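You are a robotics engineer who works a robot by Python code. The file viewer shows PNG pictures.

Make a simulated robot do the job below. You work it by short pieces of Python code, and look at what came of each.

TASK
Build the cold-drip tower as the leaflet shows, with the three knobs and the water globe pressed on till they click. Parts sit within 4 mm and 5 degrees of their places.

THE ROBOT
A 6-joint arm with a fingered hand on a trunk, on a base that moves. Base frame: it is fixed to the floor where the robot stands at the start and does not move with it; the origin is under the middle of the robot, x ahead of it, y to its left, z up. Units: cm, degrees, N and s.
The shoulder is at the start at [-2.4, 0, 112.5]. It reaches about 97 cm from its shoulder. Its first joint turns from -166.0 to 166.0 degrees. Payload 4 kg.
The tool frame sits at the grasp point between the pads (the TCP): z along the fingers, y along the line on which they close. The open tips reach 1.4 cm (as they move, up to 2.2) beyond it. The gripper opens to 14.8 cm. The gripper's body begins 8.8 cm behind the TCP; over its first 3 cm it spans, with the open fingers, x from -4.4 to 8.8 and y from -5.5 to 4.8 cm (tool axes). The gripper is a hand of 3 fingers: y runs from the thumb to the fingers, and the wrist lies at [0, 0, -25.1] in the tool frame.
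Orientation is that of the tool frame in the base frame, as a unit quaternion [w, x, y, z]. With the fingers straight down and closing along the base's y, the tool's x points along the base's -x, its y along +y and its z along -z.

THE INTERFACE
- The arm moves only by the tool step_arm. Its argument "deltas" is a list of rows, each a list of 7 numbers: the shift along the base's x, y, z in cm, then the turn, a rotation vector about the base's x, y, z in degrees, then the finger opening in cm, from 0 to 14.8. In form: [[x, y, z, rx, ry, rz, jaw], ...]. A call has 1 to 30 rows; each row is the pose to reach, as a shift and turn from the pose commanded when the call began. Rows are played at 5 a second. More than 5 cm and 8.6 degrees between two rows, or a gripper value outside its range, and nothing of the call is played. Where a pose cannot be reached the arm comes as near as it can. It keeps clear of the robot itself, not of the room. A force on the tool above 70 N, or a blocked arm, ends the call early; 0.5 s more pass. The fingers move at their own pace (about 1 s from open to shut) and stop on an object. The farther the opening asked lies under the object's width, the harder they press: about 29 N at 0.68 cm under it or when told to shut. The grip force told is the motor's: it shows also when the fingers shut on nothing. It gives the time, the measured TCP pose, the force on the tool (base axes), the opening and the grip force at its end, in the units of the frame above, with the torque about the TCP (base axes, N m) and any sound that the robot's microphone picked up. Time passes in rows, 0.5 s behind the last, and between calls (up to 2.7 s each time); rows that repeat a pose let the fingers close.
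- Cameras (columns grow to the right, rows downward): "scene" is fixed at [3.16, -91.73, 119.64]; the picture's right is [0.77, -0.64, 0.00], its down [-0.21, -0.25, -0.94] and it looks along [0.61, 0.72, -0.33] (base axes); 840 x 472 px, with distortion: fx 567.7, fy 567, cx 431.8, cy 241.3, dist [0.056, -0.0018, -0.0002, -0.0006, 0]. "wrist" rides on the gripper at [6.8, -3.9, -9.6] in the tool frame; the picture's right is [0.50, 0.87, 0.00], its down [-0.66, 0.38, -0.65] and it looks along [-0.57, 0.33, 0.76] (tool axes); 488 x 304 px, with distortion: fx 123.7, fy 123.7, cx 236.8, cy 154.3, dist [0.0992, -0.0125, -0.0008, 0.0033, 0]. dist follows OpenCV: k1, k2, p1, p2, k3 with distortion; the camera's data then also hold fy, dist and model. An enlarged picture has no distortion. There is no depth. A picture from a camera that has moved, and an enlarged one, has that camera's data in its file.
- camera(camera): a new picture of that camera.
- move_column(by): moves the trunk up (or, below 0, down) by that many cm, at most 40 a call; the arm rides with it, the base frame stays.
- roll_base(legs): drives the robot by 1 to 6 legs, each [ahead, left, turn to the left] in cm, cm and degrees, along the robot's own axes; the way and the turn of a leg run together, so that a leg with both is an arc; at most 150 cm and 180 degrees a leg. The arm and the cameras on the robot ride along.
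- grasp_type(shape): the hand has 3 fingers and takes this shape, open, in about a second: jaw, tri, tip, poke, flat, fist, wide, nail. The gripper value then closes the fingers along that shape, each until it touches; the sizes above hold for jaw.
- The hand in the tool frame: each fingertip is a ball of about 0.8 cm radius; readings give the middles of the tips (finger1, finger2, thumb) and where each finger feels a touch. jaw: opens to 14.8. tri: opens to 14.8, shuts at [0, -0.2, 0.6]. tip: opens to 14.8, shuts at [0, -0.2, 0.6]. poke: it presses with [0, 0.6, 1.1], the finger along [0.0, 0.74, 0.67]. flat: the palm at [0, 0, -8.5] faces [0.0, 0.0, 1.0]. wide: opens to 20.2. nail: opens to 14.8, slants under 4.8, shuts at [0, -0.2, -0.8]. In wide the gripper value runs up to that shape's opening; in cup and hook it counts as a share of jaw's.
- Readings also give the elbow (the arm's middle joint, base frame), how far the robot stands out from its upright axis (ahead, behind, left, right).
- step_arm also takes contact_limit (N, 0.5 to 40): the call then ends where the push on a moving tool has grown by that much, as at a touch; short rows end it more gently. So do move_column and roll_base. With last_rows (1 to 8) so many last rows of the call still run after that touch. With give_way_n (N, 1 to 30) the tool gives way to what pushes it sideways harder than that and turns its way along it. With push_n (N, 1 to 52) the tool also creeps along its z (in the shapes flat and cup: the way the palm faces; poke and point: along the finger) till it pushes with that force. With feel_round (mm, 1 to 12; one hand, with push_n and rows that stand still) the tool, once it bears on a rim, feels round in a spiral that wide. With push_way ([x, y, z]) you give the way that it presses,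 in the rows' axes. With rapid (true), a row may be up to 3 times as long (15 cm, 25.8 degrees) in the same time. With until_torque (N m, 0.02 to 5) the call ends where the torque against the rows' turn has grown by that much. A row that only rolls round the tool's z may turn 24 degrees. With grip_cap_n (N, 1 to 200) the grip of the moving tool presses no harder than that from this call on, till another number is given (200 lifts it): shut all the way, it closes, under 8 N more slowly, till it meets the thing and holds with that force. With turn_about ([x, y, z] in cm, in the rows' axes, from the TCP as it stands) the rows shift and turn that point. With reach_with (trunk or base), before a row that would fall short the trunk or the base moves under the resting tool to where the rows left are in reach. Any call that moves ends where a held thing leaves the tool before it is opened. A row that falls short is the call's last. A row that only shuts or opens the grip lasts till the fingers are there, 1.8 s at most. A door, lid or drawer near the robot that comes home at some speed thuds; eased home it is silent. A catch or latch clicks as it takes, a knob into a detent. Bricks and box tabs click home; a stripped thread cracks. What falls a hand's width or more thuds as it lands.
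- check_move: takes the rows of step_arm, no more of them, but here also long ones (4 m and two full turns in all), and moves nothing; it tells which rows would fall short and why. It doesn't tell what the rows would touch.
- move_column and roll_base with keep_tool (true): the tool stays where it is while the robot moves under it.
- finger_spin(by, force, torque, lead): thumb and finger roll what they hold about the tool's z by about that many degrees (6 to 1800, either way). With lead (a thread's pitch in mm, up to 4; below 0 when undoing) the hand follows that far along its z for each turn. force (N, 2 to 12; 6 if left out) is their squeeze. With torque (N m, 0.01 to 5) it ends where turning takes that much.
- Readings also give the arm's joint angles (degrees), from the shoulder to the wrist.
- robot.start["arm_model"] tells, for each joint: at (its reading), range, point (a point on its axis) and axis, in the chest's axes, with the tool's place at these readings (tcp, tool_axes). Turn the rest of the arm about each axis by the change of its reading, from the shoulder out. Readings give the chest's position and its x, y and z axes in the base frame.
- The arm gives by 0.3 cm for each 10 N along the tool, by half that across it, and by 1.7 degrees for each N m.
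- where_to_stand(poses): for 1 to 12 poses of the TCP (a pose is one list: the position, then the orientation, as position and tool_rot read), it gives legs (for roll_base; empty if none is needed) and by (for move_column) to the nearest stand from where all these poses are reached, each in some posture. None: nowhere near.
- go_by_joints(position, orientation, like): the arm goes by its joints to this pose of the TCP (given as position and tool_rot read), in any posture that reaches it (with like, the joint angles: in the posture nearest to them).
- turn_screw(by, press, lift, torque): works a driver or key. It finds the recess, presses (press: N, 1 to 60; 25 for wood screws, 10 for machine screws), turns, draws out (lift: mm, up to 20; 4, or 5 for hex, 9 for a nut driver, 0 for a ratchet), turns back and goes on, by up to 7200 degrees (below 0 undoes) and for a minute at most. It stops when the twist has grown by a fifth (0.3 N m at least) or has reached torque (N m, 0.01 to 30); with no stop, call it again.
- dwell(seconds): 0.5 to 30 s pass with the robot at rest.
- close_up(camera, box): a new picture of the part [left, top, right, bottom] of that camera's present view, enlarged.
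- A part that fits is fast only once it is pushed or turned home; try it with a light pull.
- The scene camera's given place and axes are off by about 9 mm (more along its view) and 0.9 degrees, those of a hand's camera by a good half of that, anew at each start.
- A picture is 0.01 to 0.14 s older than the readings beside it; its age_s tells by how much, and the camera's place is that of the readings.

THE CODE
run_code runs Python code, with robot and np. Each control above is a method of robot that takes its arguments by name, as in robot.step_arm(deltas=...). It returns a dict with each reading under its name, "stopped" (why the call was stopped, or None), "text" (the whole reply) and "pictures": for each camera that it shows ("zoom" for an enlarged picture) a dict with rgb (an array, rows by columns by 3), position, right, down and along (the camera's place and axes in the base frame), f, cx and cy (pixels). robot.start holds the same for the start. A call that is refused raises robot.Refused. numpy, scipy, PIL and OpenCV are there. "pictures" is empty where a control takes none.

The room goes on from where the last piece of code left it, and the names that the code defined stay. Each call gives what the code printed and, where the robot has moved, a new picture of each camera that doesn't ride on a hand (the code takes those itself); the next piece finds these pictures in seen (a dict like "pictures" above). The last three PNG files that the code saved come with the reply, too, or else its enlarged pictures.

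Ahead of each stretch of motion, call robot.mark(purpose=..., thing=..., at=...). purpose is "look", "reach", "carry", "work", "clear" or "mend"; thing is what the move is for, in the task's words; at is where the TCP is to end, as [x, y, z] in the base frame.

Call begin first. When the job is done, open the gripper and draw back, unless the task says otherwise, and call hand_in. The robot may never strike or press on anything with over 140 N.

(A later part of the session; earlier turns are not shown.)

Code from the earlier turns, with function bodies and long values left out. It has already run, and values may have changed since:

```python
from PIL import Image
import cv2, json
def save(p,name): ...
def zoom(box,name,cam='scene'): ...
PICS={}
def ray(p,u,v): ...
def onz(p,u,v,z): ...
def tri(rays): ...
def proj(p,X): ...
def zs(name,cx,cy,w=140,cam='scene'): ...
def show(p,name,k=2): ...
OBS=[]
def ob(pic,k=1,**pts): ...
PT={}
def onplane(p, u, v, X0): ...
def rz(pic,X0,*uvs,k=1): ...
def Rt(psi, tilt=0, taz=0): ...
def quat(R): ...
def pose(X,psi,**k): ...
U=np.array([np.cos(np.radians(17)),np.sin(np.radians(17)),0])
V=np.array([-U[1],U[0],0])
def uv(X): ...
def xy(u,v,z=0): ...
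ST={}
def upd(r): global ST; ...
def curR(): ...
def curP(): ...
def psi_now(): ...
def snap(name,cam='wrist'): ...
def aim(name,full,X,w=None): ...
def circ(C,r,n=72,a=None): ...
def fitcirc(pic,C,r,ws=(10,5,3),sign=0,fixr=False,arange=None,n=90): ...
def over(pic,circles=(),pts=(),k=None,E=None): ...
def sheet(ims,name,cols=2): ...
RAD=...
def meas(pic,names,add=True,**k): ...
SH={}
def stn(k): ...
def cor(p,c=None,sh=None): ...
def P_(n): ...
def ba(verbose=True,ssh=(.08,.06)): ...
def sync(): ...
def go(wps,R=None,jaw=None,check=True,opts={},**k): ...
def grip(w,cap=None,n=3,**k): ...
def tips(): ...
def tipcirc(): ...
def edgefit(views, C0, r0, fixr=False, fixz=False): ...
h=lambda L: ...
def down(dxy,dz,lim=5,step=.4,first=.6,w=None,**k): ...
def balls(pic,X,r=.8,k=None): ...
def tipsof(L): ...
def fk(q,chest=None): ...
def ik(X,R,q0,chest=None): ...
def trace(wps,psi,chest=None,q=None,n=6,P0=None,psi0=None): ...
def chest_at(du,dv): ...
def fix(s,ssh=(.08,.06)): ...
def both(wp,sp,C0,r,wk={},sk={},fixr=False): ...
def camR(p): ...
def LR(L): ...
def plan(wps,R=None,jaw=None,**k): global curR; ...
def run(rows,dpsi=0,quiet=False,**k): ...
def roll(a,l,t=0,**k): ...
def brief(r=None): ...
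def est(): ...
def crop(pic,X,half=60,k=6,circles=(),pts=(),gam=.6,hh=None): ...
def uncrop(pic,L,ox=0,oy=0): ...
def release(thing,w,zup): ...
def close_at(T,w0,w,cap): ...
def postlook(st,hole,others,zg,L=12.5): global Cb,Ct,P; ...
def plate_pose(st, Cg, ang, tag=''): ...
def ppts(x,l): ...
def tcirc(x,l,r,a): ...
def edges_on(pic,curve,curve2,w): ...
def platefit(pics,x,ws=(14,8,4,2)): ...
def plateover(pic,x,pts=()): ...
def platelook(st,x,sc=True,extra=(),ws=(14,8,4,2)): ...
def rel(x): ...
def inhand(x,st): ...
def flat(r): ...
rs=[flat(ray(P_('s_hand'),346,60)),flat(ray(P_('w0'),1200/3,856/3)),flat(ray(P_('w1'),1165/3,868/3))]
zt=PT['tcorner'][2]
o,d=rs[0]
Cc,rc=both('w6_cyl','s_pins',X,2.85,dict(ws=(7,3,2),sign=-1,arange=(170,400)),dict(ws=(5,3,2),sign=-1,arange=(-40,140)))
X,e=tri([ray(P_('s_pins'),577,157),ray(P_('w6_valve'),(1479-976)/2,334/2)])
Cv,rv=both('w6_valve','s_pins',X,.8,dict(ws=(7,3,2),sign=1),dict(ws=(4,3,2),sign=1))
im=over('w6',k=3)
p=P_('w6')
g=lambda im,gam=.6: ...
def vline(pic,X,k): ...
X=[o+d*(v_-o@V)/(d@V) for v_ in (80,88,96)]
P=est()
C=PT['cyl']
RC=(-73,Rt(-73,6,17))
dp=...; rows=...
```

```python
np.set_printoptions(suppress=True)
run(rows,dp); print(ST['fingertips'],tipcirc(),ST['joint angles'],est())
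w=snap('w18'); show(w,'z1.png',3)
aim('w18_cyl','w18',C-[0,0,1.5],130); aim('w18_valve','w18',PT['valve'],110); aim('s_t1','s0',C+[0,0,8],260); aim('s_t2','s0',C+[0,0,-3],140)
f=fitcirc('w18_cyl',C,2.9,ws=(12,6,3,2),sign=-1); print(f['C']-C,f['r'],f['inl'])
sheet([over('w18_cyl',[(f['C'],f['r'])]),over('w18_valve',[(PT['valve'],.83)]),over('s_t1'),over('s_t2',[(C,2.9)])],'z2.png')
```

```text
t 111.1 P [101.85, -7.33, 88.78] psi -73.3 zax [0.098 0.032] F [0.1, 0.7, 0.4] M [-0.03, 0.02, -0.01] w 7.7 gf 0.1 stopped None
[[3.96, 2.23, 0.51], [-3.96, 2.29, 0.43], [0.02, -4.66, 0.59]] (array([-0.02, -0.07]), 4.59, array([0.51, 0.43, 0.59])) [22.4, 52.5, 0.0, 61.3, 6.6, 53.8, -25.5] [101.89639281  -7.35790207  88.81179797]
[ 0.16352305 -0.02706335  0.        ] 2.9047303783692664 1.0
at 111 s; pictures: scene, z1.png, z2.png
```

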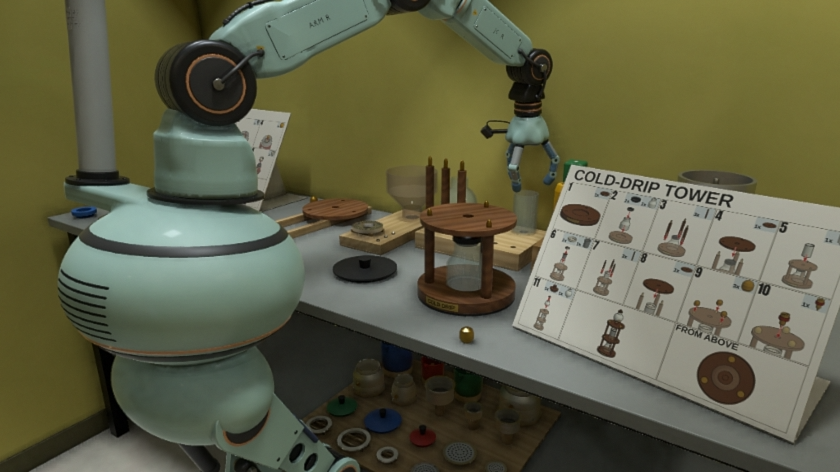

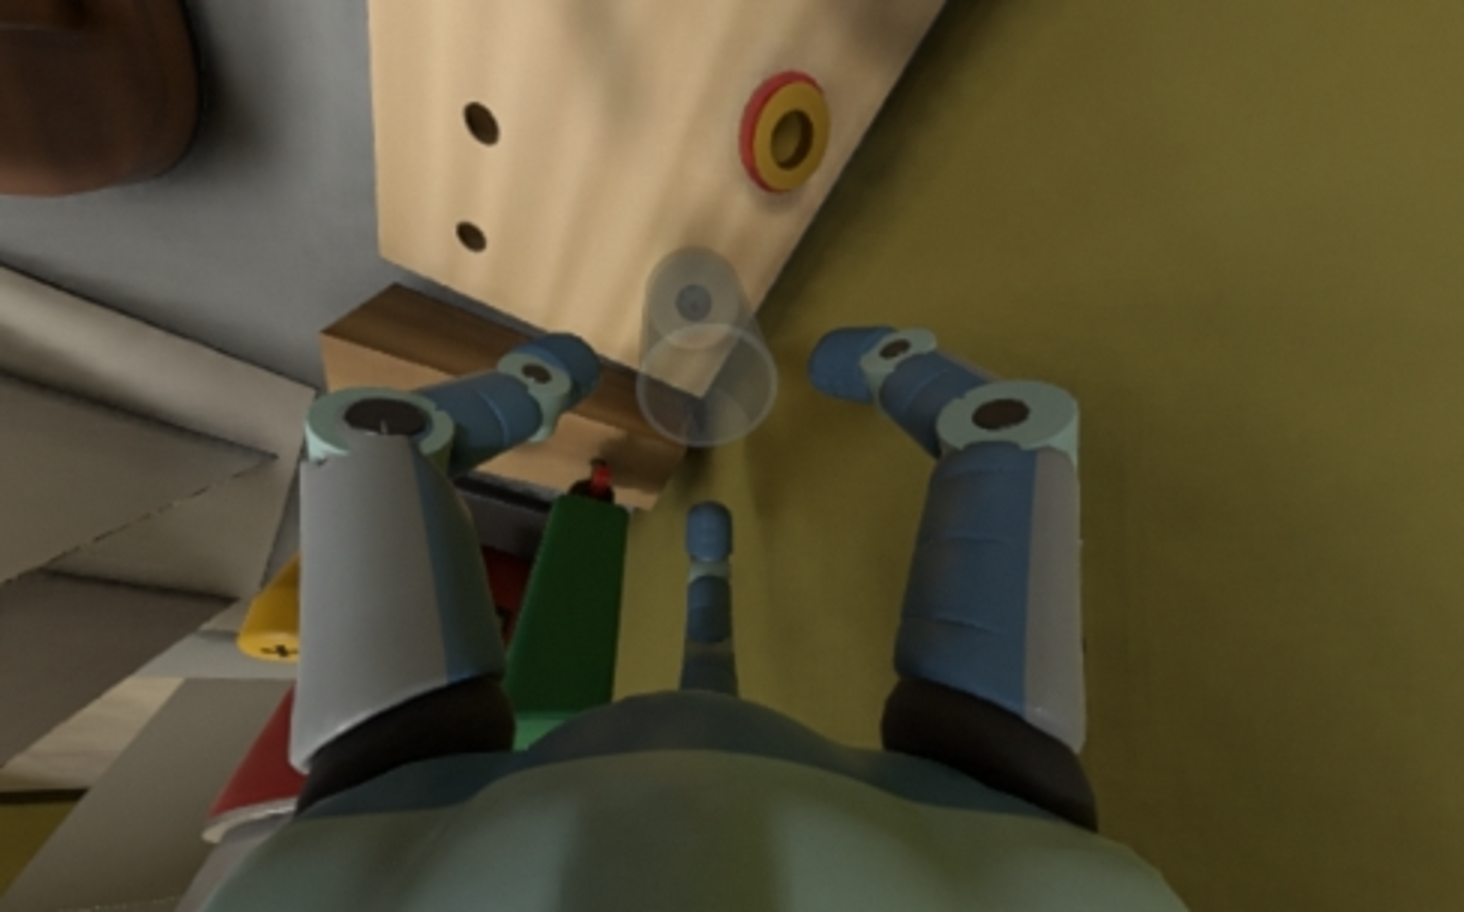

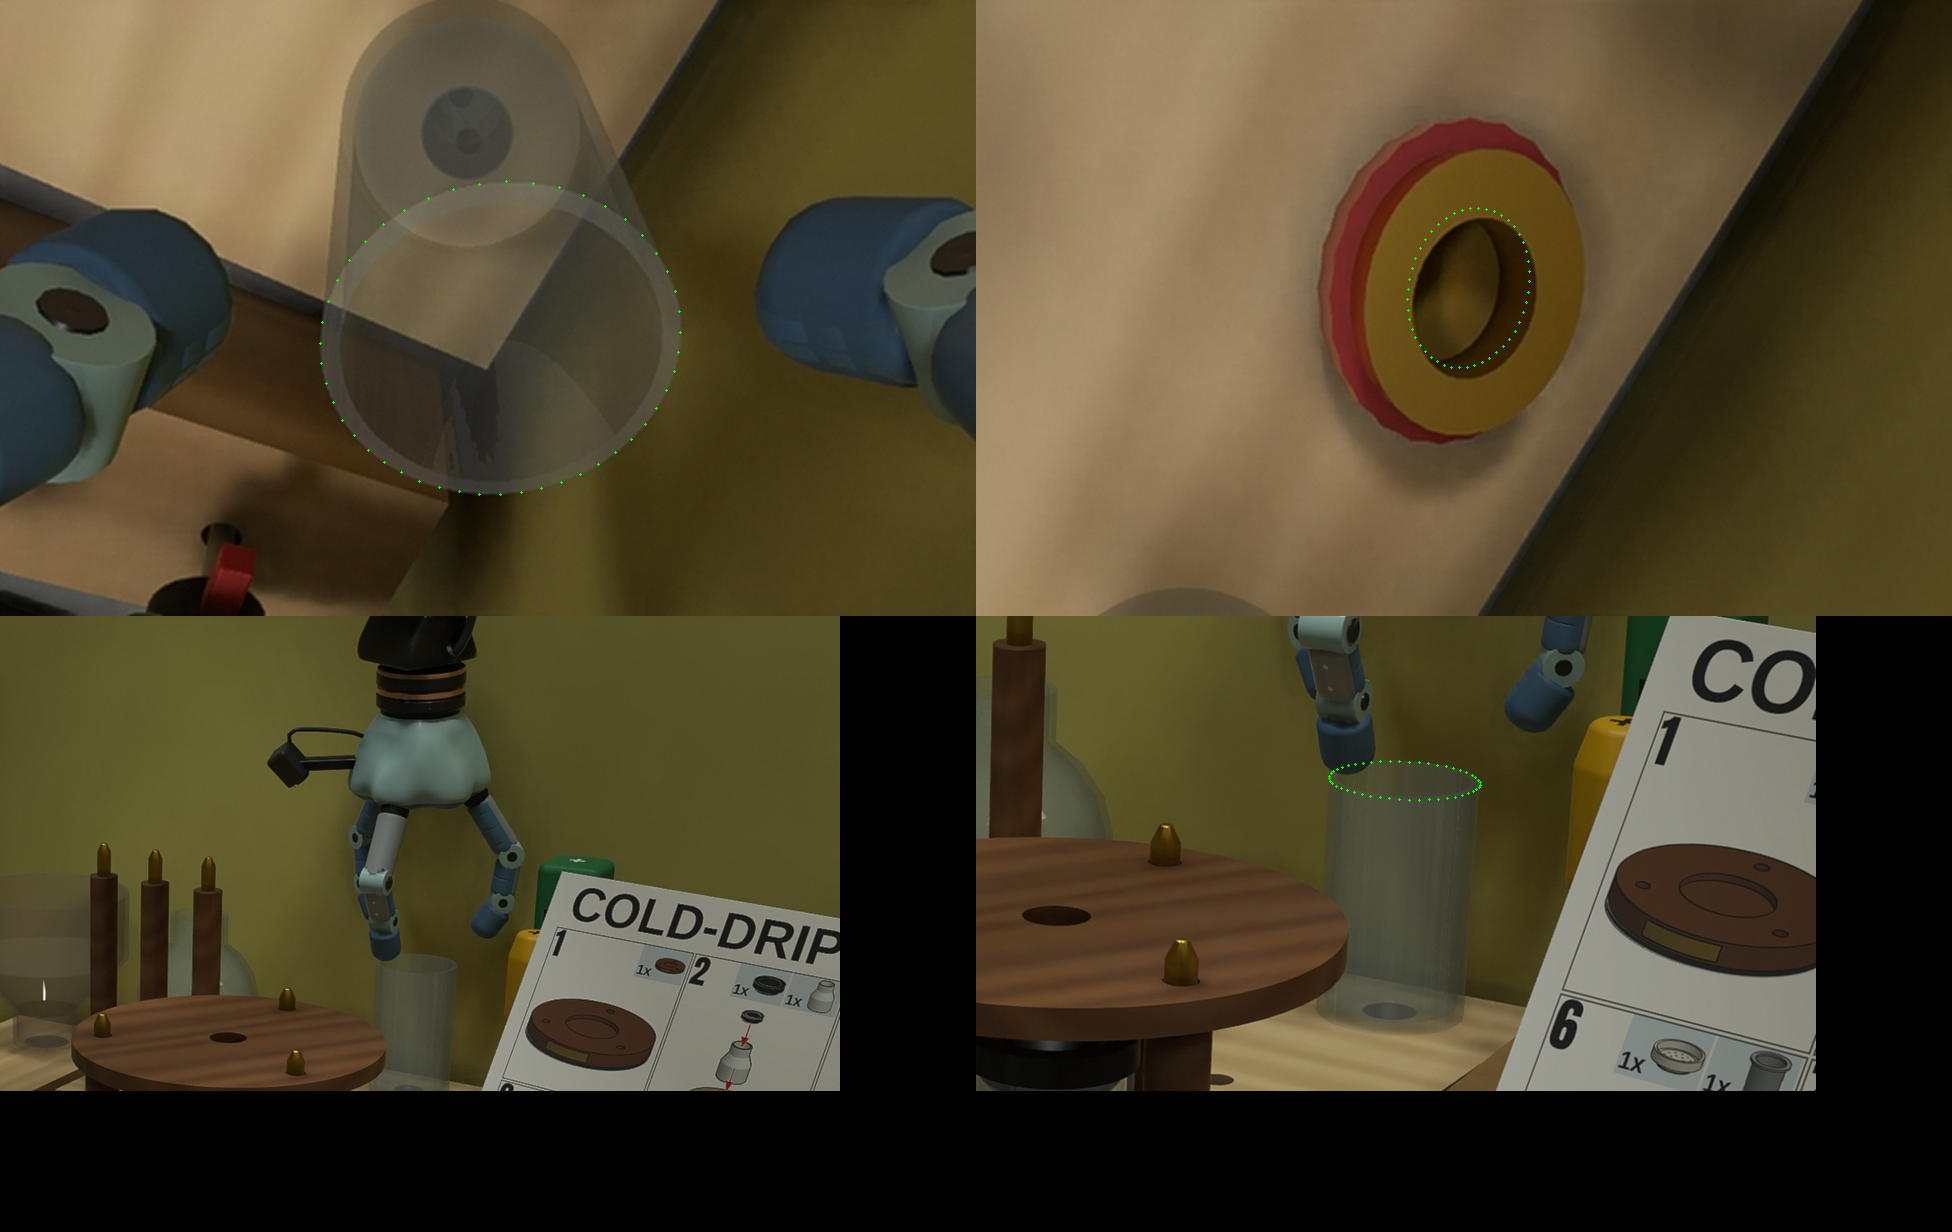

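```python
RAD['valve']=.83; RAD['cyl']=2.9; PICS['s_cyl']=PICS['s_t2']
for pic in ['w6_valve','s_pins','w18_valve']: meas(pic,['valve'],sign=1,ws=(8,4,2))
ob('w18_cyl',1,cyl=f['uv']); ob('w6_cyl',1,cyl=fitcirc('w6_cyl',C,2.9,ws=(7,3,2),sign=-1,arange=(170,400))['uv']); g_=fitcirc('s_cyl',C,2.9,ws=(4,2),sign=-1,arange=(-40,140),fixr=True); print(g_['C'],g_['inl']); ob('s_cyl',1,cyl=g_['uv'])
S_keep={k:PT[k].copy() for k in ['S1','L3']}
ba(['cyl','valve','bB','bL','bR','L1','L2','p2','basket','strainer','knobA','knobB','knobC','lid'])
B=(PT['bL']+PT['bB']+PT['bR'])/3; C=PT['cyl'].copy()
P=est(); T=np.array([C[0]-.06,C[1]-.02,84.3])
go([T],RC,7.0,P0=P,vmax=1.6,jaw_span=(0,.5))
close_at(T,6.6,4.6,11)
```

```text
w6_valve valve d [ 0.   -0.01] r 0.84 inl 1.00
s_pins valve d [-0.01  0.01] r 0.82 inl 1.00
w18_valve valve d [ 0.15 -0.01] r 0.84 inl 1.00
[102.43850447  -7.07865956  85.17      ] 0.7333333333333333
L1 [86.2   8.3  91.25] [0.07 0.06 0.25]
L2 [87.42  4.19 91.26] [0.07 0.06 0.25]
bB [ 80.17 -16.19  74.51] [0.06 0.05 0.25]
bL [ 68.03 -13.35  74.51] [0.06 0.05 0.25]
bR [ 71.64 -25.29  74.52] [0.05 0.05 0.25]
basket [46.72 23.62 78.13] [0.08 0.08 0.25]
cyl [102.37  -7.28  85.27] [0.07 0.07 0.26]
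knobA [ 61.05 -31.37  74.36] [0.07 0.06 0.25]
knobB [41.25 42.71 74.37] [0.09 0.1  0.25]
knobC [81.59 56.93 74.36] [0.14 0.18 0.26]
lid [51.38 14.95 74.85] [0.07 0.07 0.25]
p2 [80.39 42.31 74.78] [0.09 0.09 0.26]
strainer [38.53 49.69 73.68] [0.1  0.12 0.26]
valve [100.08   0.39  78.56] [0.07 0.07 0.26]
CAL [-0.38  0.36  0.23 -0.56  0.05 -0.23] [ 0.3   0.19 -0.15  0.11 -0.42  0.56] [0.14 0.25 0.16 0.05 0.07 0.04 0.05 0.17 0.2  0.06 0.05 0.06]
rms 0.35 [('w2_carafe', 'carafe', array([-0.9,  2.6]))]
{'w0': [-0.0, -0.08, -0.0, 0.04, -0.01, 0.01], 'w1': [-0.06, -0.04, 0.03, 0.01, -0.0, -0.04], 'w2': [-0.04, -0.0, -0.04, -0.07, 0.04, 0.06], 'w3': [0.03, -0.03, 0.09, 0.04, -0.01, -0.05], 'w5': [-0.04, 0.08, -0.07, 0.01, 0.01, 0.0], 'w4': [-0.01, -0.01, -0.02, -0.0, 0.0, -0.0], 'w6': [0.01, -0.04, -0.06, -0.05, -0.01, -0.0], 'w7': [0.07, -0.0, 0.05, 0.0, -0.02, -0.0], 'w8': [0.02, 0.05, 0.03, 0.02, -0.01, -0.0], 'w9': [0.02, 0.03, -0.03, -0.01, -0.01, 0.0], 'w10': [-0.02, 0.02, 0.04, 0.01, 0.0, 0.01], 'w18': [-0.04, 0.01, -0.01, 0.0, 0.01, 0.0]}
hole circle 7.181
t 112.7 P [102.39, -7.4, 84.29] psi -73.3 zax [0.095 0.034] F [0.0, -0.1, -0.4] M [0.02, -0.01, 0.01] w 6.98 gf 0.0 stopped None
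trim [-0.06  0.06  0.05]
t 114.2 P [102.43, -7.22, 84.45] psi -73.3 zax [0.095 0.034] F [0.2, 0.0, -0.4] M [0.01, 0.04, 0.0] w 5.54 gf 10.8 stopped None
   mean force : [-0.68, -0.14, 0.13]
   touch : [[2.52, 1.29, 0.47], [-2.48, 1.35, 0.46], [-0.07, -2.99, 0.57]]
[[2.87, 1.69, 0.56], [-2.89, 1.66, 0.54], [0.0, -3.52, 0.49]] (array([-0.  , -0.12]), 3.4, array([0.56, 0.54, 0.49])) [102.41  -7.17  84.41]
at 114 s; pictures: scene
```

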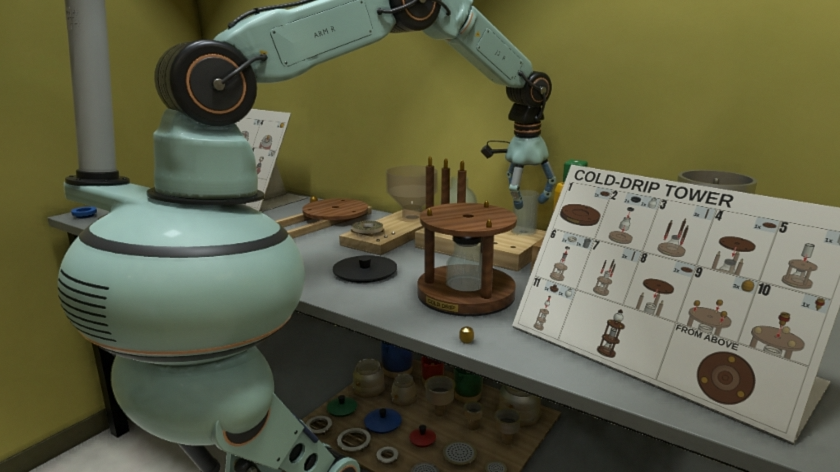

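```python
P=est(); zg=P[2]-PT['rackTL'][2]; print(zg)
T=np.array([B[0]+.04,B[1]+.02,88.02+zg+3.9])
robot.mark(purpose='carry',thing='glass tube',at=[float(T[0]),float(T[1]),float(88+zg)])
go([[P[0],P[1],P[2]+8],[92,-11,102.8],[T[0],T[1],102.8],T],RC,P0=P,blend=3.5,vmax=3.0,acc=.7)
print(ST['fingertips'],tipcirc())
w=snap('w19'); show(w,'z1.png',2); P=est()
aim('w19_top','w19',P-[0,0,1],130); aim('w19_bot','w19',B+[0,0,16]); aim('s_t1','s0',B+[0,0,16]); aim('s_t2','s0',P-[0,0,1])
sheet([over('w19_top'),over('w19_bot'),over('s_t2'),over('s_t1')],'z2.png')
```

```text
8.636021399279542
t 118.9 P [73.22, -18.49, 100.52] psi -73.0 zax [0.101 0.029] F [0.3, 0.2, -1.3] M [-0.01, -0.01, 0.03] w 5.59 gf 11.3 stopped None
   touch : [[2.46, 1.27, 0.53], [-2.62, 1.3, 0.49], [-0.11, -3.15, 0.58]]
[[2.95, 1.58, 0.42], [-3.02, 1.65, 0.47], [0.02, -3.67, 0.53]] (array([-0.06, -0.18]), 3.49, array([0.42, 0.47, 0.53]))
at 119 s; pictures: scene, z1.png, z2.png
```

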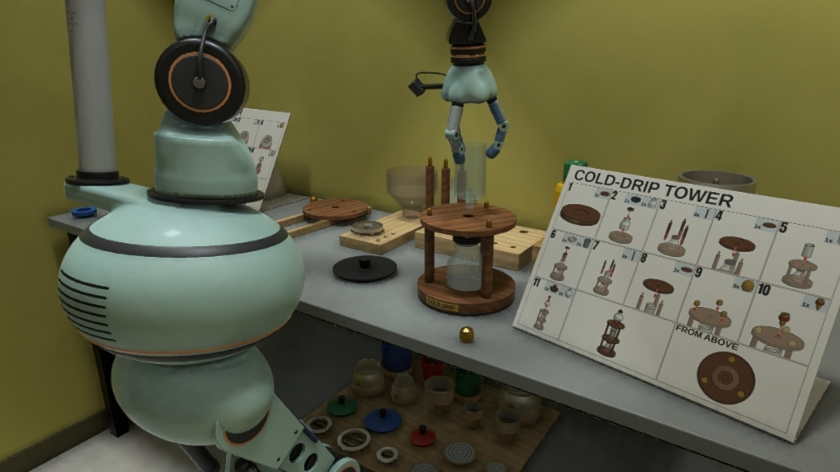

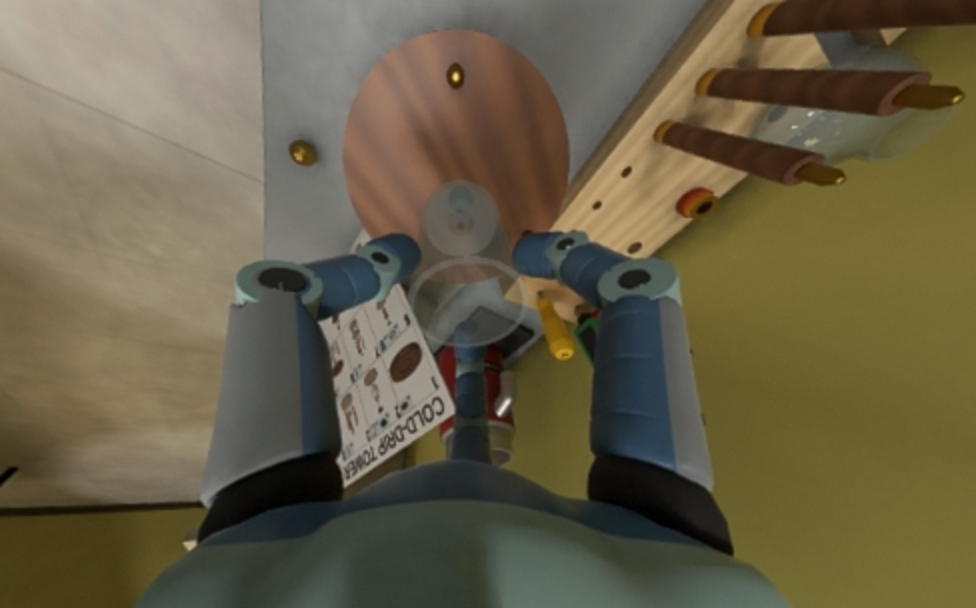

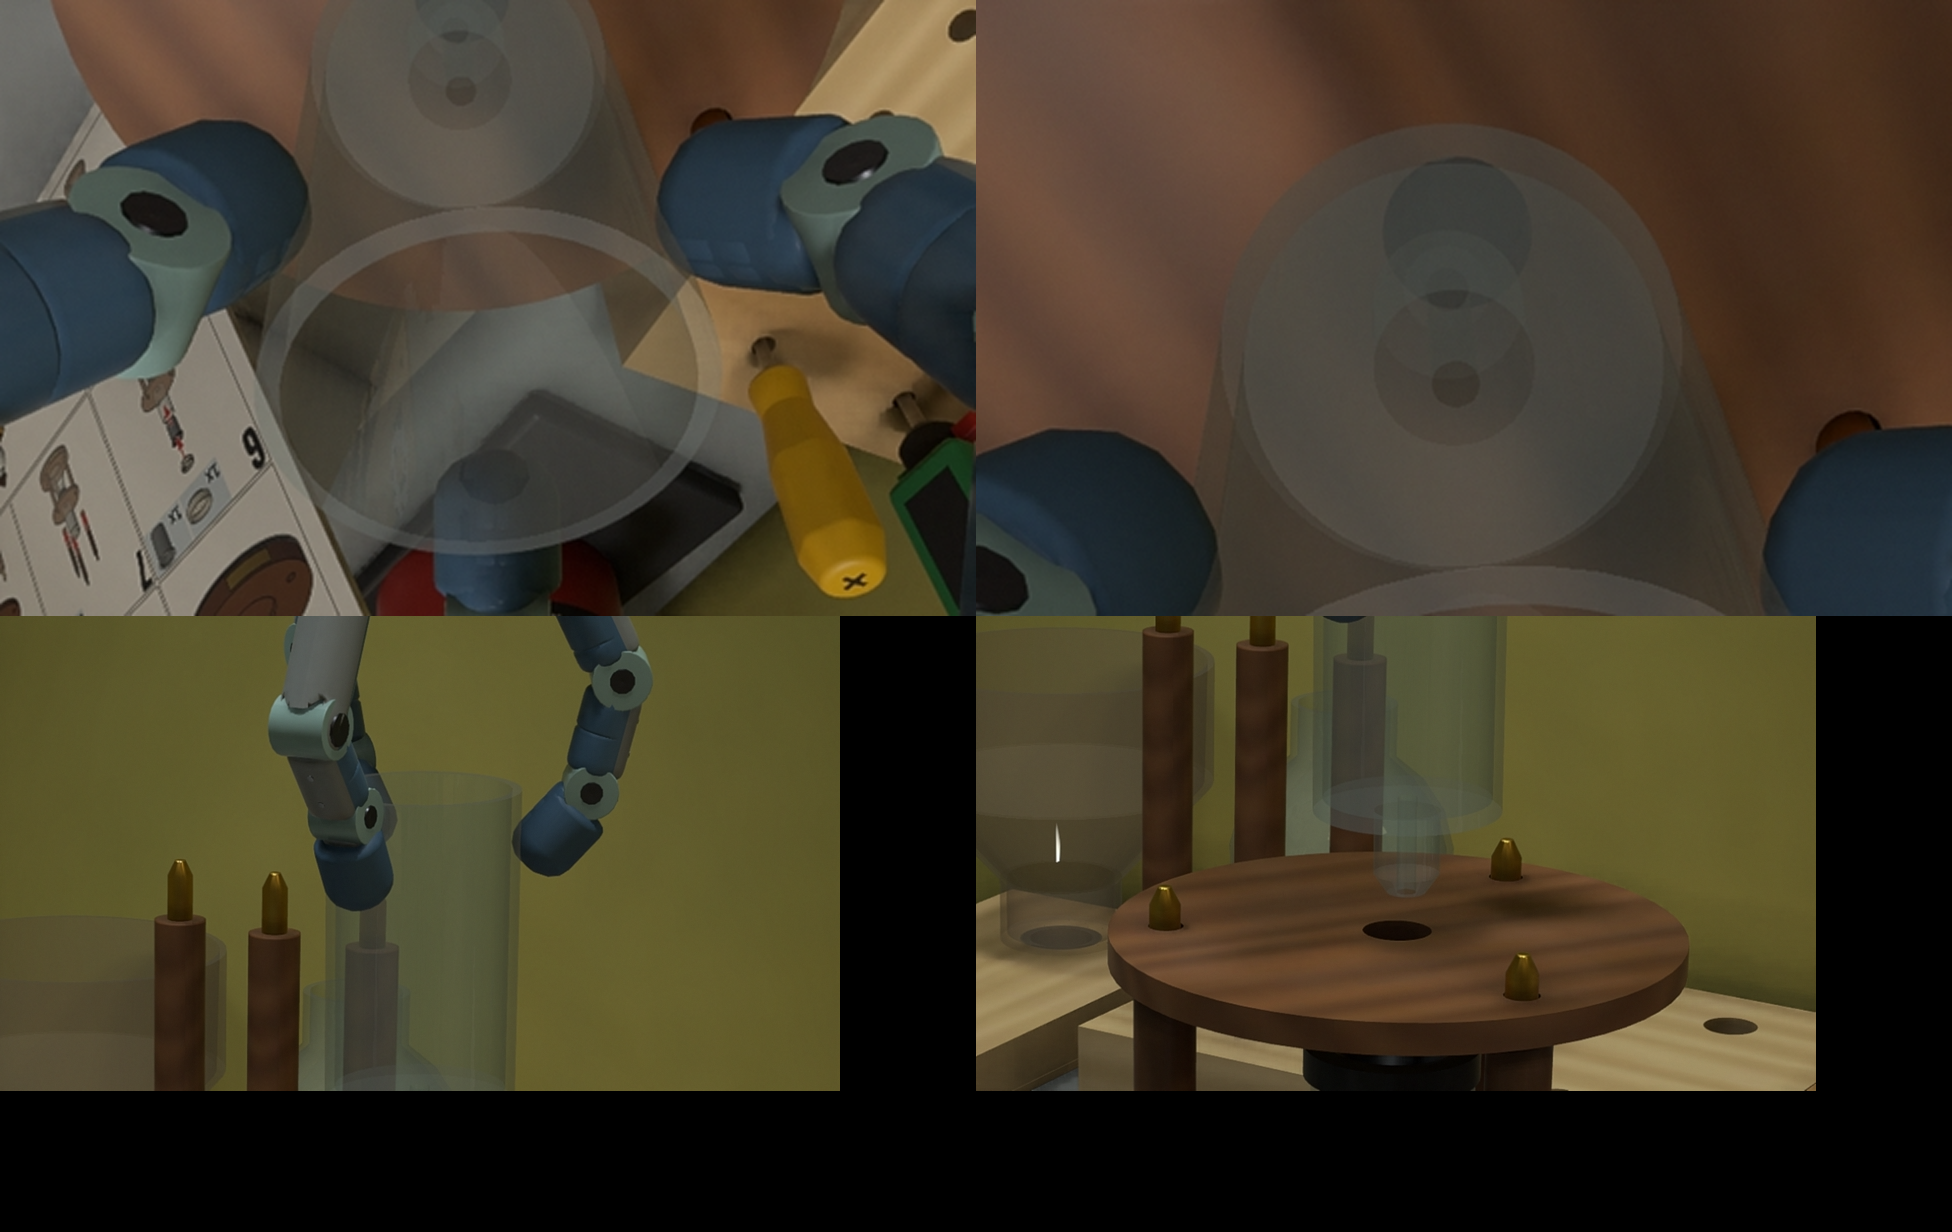

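```python
Hc=onz(P_('s_t1'),421.5,314.5,88.05); print('hole scene',Hc)
X,e=tri([ray(P_('s_t1'),421.5,314.5),ray(P_('w19_bot'),(1457-976)/2-.25,234/2-.25)]); print('hole tri',X,e); Hc=X
X,e=tri([ray(P_('s_t1'),429.5,276),ray(P_('w19_bot'),(1447-976)/2-.25,288/2-.25)]); print('tip tri',X,e); tip=X
Cb,rb=both('w19_bot','s_t1',np.array([tip[0],tip[1],tip[2]+2.7]),2.9,dict(ws=(8,4,2),arange=(60,215)),dict(ws=(5,3,2),arange=(150,300),fixr=True))
Ct,rt=both('w19_top','s_t2',Cb+[0,0,9.45],2.9,dict(ws=(12,6,3,2),sign=-1),dict(ws=(5,3,2),sign=-1,arange=(-40,60),fixr=True))
print('axis',((Ct-Cb)/np.linalg.norm(Ct-Cb)).round(4),np.linalg.norm(Ct-Cb),'err',Hc-tip,Hc-Cb)
sheet([crop('w19_bot',tip,110,3,[(Hc,1.07),(Cb,rb),(tip,.3)]),crop('s_t1',tip,110,3,[(Hc,1.07),(Cb,rb),(tip,.3)])],'z1.png')
```

```text
hole scene [ 73.25342464 -18.35898977  88.05      ]
hole tri [ 73.341169   -18.27797182  88.01621593] [np.float64(0.0075480048815832375), np.float64(0.0075480048816229635)]
tip tri [ 73.35425576 -18.59356797  89.33722661] [np.float64(0.022586039122888566), np.float64(0.02258603912288913)]
  fit [ 73.306 -18.595  91.936] 2.876 0.54 inl 1.00 0.94 [ 73.3  -18.59] [ 73.01 -18.79]
  fit [ 73.292 -18.687 101.382] 2.971 0.26 inl 0.79 0.14 [ 73.29 -18.68] [ 73.33 -18.65]
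axis [-0.0015 -0.0097  1.    ] 9.446458383965917 err [-0.01308676  0.31559614 -1.32101068] [ 0.035169    0.31702818 -3.91978407]
at 119 s; pictures: z1.png
```

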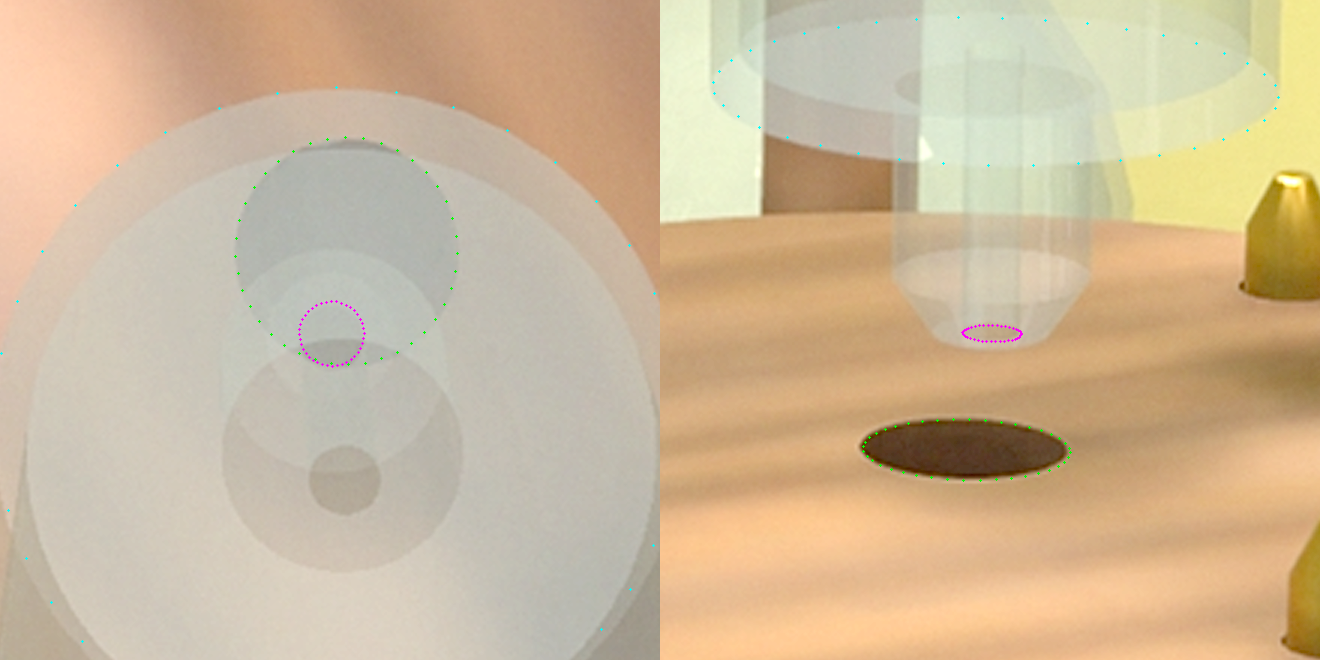

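```python
aim('w19_L3','w19',PT['L3'],100); aim('w19_L2','w19',PT['L2']+[0,0,1],100); aim('w19_globe','w19',[96.5,9.1,83],100); aim('w19_knobA','w19',PT['knobA'])
z0=est()[2]
down([0.01,.31],4.35,lim=5,first=.6,step=.48)
print('sank',z0-est()[2],est())
aim('s_t1','s0',B+[0,0,18],170)
sheet([over('w19_L3',[(PT['L3'],.98)]),over('w19_L2',[(PT['L2'],.98)]),over('w19_knobA',[(PT['knobA'],.36)]),over('s_t1')],'z2.png')
```

```text
t 121.6 P [73.22, -18.18, 96.58] psi -73.0 zax [0.101 0.029] F [0.4, -0.3, 0.2] M [-0.04, -0.01, 0.01] w 5.64 gf 10.6 stopped stopped in row 10: the force on the tool changed by as much as was asked; the commanded pose now lies on the row's line, as far along as the tool got
   touch : [[2.43, 1.29, 0.59], [-2.58, 1.37, 0.53], [-0.11, -3.04, 0.55]]
sank 3.9548670619967083 [ 73.26276659 -18.05782535  96.54991207]
at 122 s; pictures: scene, z2.png
```

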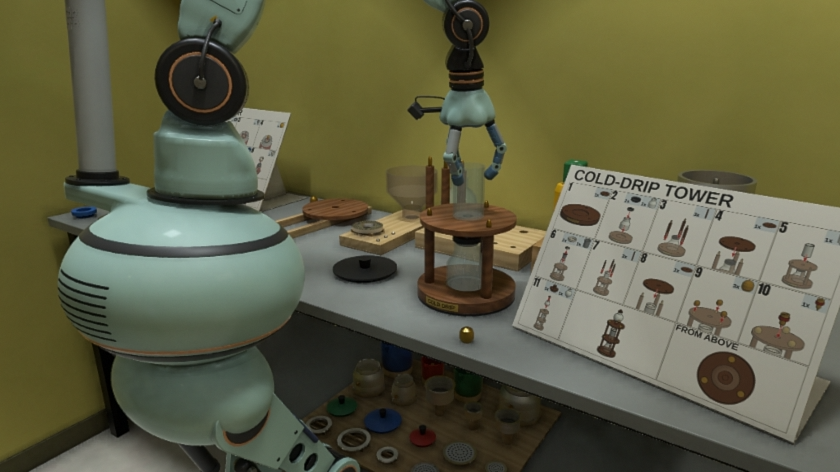

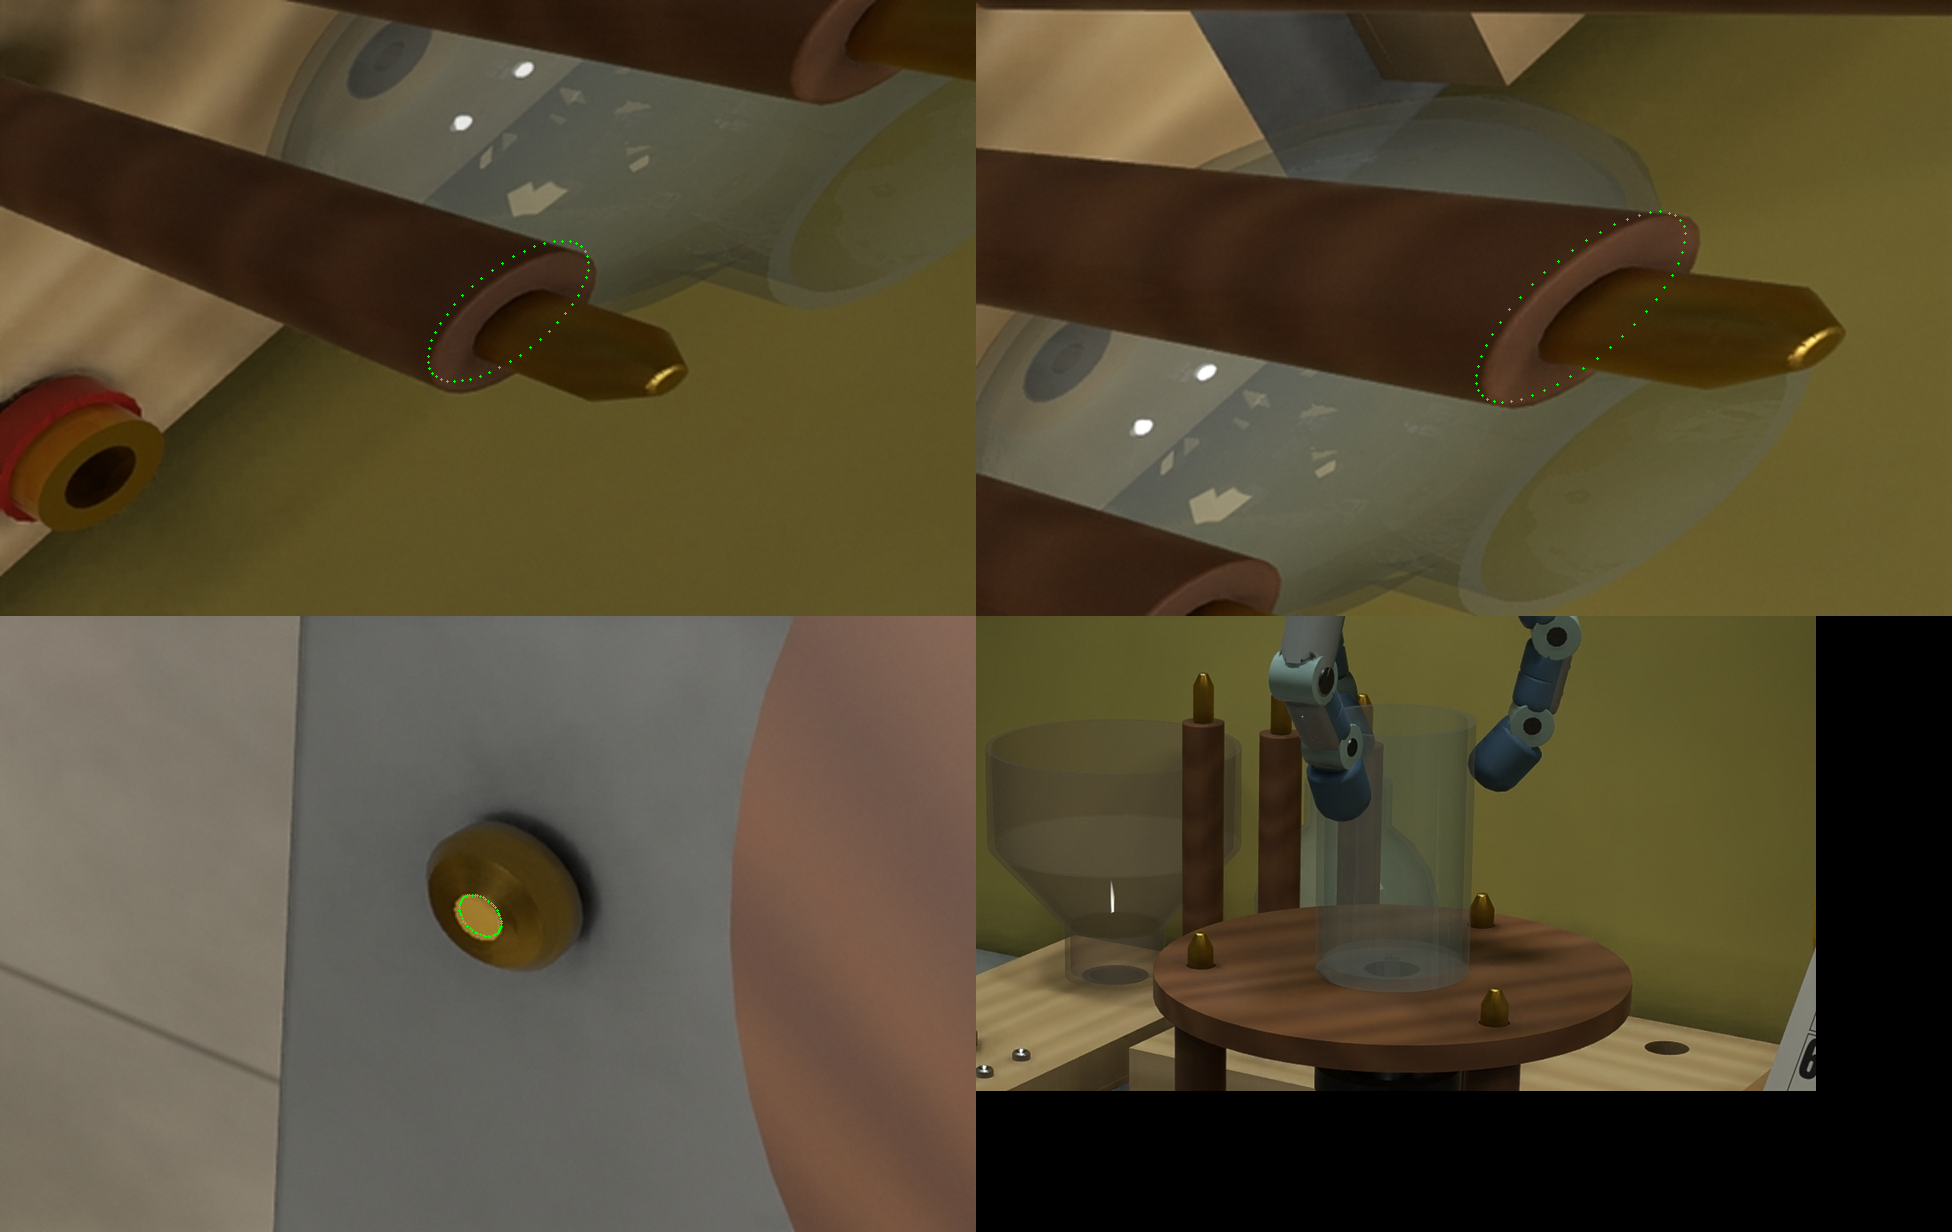

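```python
DZ=.17
C=PT['basket'].copy()
print('plan'); trace([[60,5,100],[C[0],C[1],86],[C[0],C[1],78.5]],-80,chest_at(-11,0),P0=curP()+[0,0,6]-11*U)
P=est(); release('glass tube',7.8,102.5)
go([[P[0]-.3,P[1]-.1,102.5]],RC,7.8,P0=P)
robot.mark(purpose='reach',thing='filter basket',at=[float(C[0]),float(C[1]),78.5])
roll(-11,0)
P=est()
go([[C[0]+2,C[1]-5,92],[C[0],C[1],88],[C[0],C[1],82.3]],-80,7.8,P0=P,blend=5,rot_span=(0,.75))
print(ST['joint angles'],est())
w=snap('w20'); show(w,'z1.png',2)
aim('w20_basket','w20',C,120); aim('w20_lid','w20',PT['lid']); aim('s_t1','s0',B+[0,0,19],140); PICS['s_tube']=PICS['s_t1']; aim('s_t2','s0',C+[0,0,1],140)
sheet([meas('w20_basket',['basket']),meas('w20_lid',['lid'],ws=(6,3,2)),over('s_t1'),over('s_t2')],'z2.png')
```

```text
plan
[ 60   5 100] [  1.   5.   0. 125.   0.  42.   1.] 0.0
[46.7 23.6 86. ] [-34.  25.   0. 130. -13.  19.  51.] 0.0
[46.7 23.6 78.5] [-33.  37.   0. 128. -26.  10.  66.] 0.0
t 124.3 P [72.9, -18.11, 102.6] psi -73.2 zax [0.098 0.029] F [1.0, -0.1, -0.1] M [-0.03, 0.02, -0.02] w 7.7 gf 0.0 stopped None
t 125.8 P [62.31, -21.4, 102.51] psi -73.1 zax [0.1   0.028] F [0.5, -0.5, -0.2] M [-0.04, 0.0, -0.01] w 7.7 gf 0.1 stopped None
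   stand [ 23.3 -12.3] 17.2
t 130.0 P [46.5, 23.54, 82.22] psi -79.9 zax [0.001 0.002] F [0.2, -0.5, -0.7] M [-0.04, 0.0, 0.02] w 7.7 gf 0.1 stopped None
[-34.0, 30.8, 0.0, 129.5, -18.2, 13.9, 58.3] [46.60269775 23.64445818 82.28403629]
w20_basket basket d [0.04 0.24] r 2.29 inl 0.91
w20_lid lid d [0.02 0.25] r 0.99 inl 0.88
at 130 s; pictures: scene, z1.png, z2.png
```

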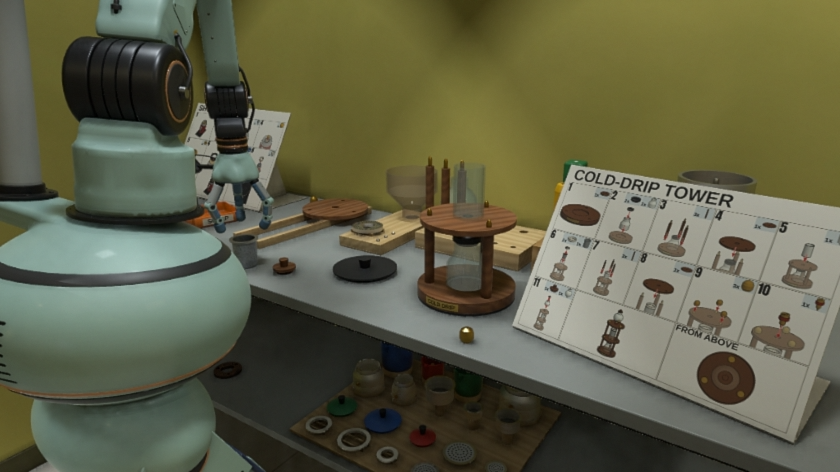

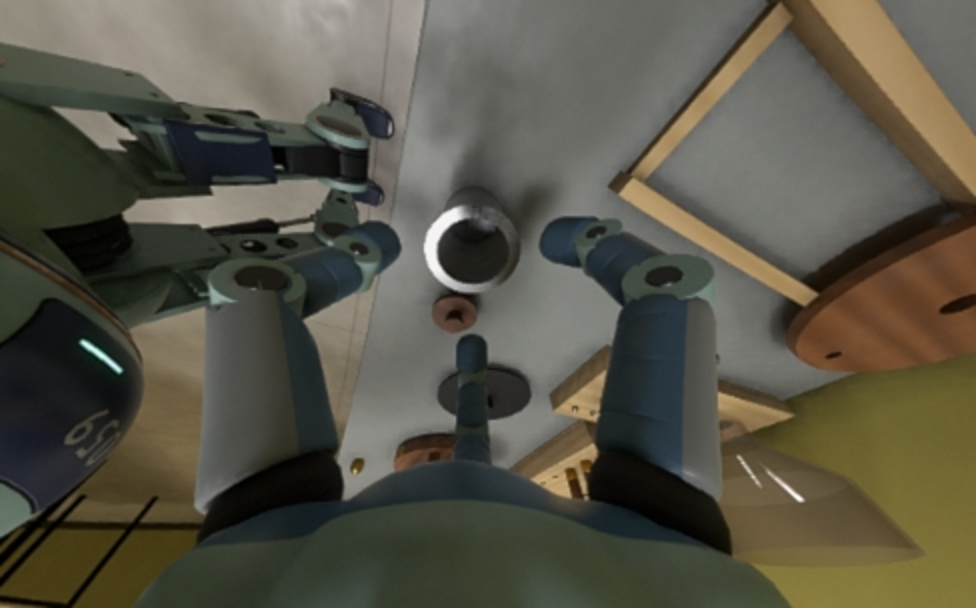

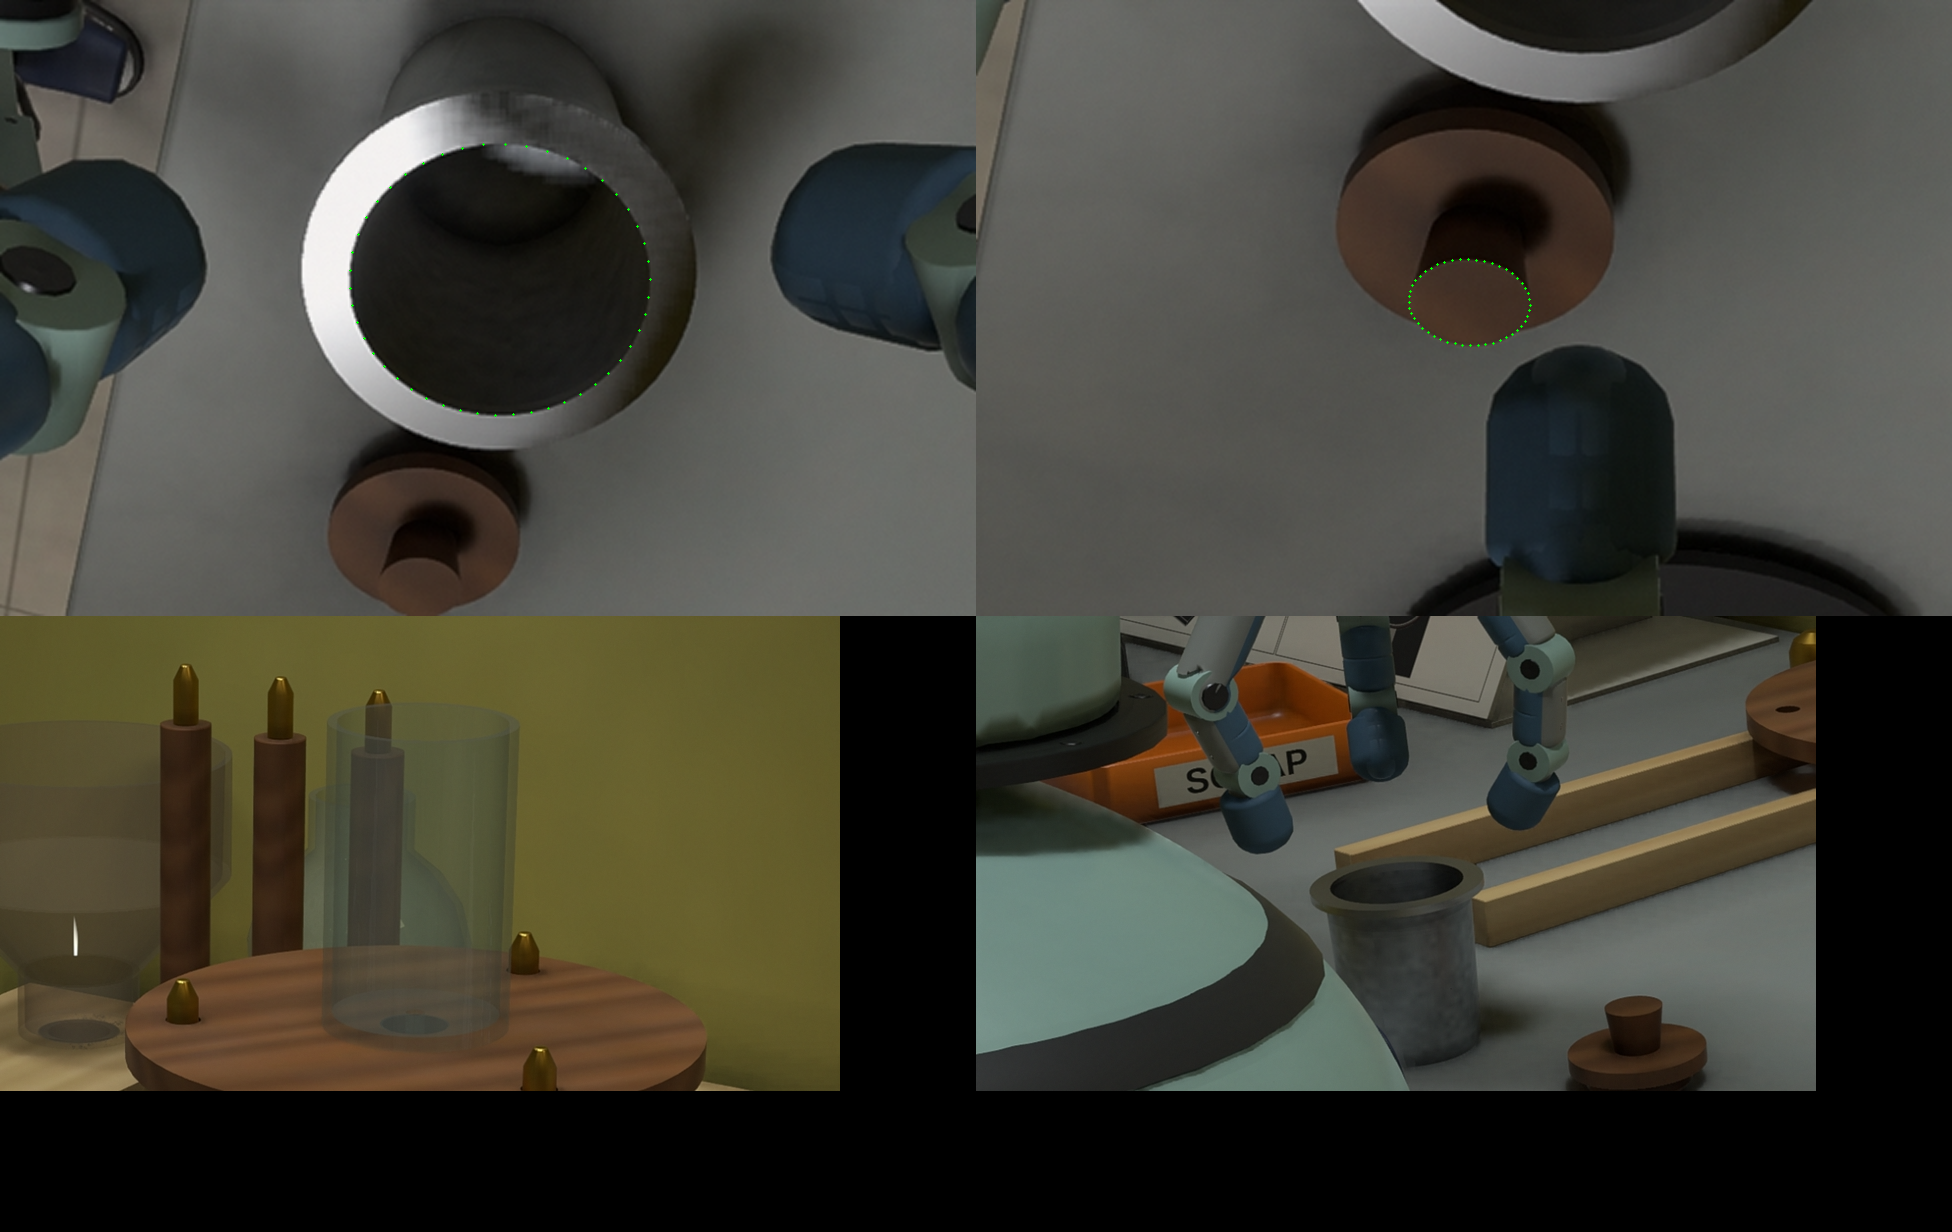

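```python
fix('w20'); P=est()+SH['w20'][:3]/3; print(P)
T=np.array([C[0],C[1],78.52])
go([T],-80,7.2,P0=P,vmax=1.4)
close_at(T,6.8,4.8,9)
aim('s_t2','s0',C+[0,0,1],140); save(PICS['s_t2'],'z1.png')
```

```text
w20 shift [-0.04 -0.22  0.03 -0.02  0.   -0.  ] res 0.4
[46.58785624 23.5724412  82.29420288]
t 131.5 P [46.76, 23.65, 78.42] psi -79.9 zax [0.001 0.002] F [0.4, 0.6, 0.8] M [-0.02, -0.02, -0.02] w 7.2 gf 0.1 stopped None
trim [-0.12 -0.04  0.07]
t 132.8 P [46.73, 23.52, 78.61] psi -79.9 zax [0.001 0.002] F [-0.3, 0.7, 0.0] M [0.03, 0.0, 0.0] w 5.6 gf 9.3 stopped None
   mean force : [0.01, 0.13, -0.03]
   touch : [[2.45, 1.53, 0.47], [-2.52, 1.42, 0.54], [-0.01, -2.88, 0.56]]
[[3.06, 1.69, 0.47], [-2.96, 1.74, 0.49], [0.05, -3.44, 0.54]] (array([0.04, 0.02]), 3.46, array([0.47, 0.49, 0.54])) [46.75 23.61 78.62]
at 133 s; pictures: scene, z1.png
```

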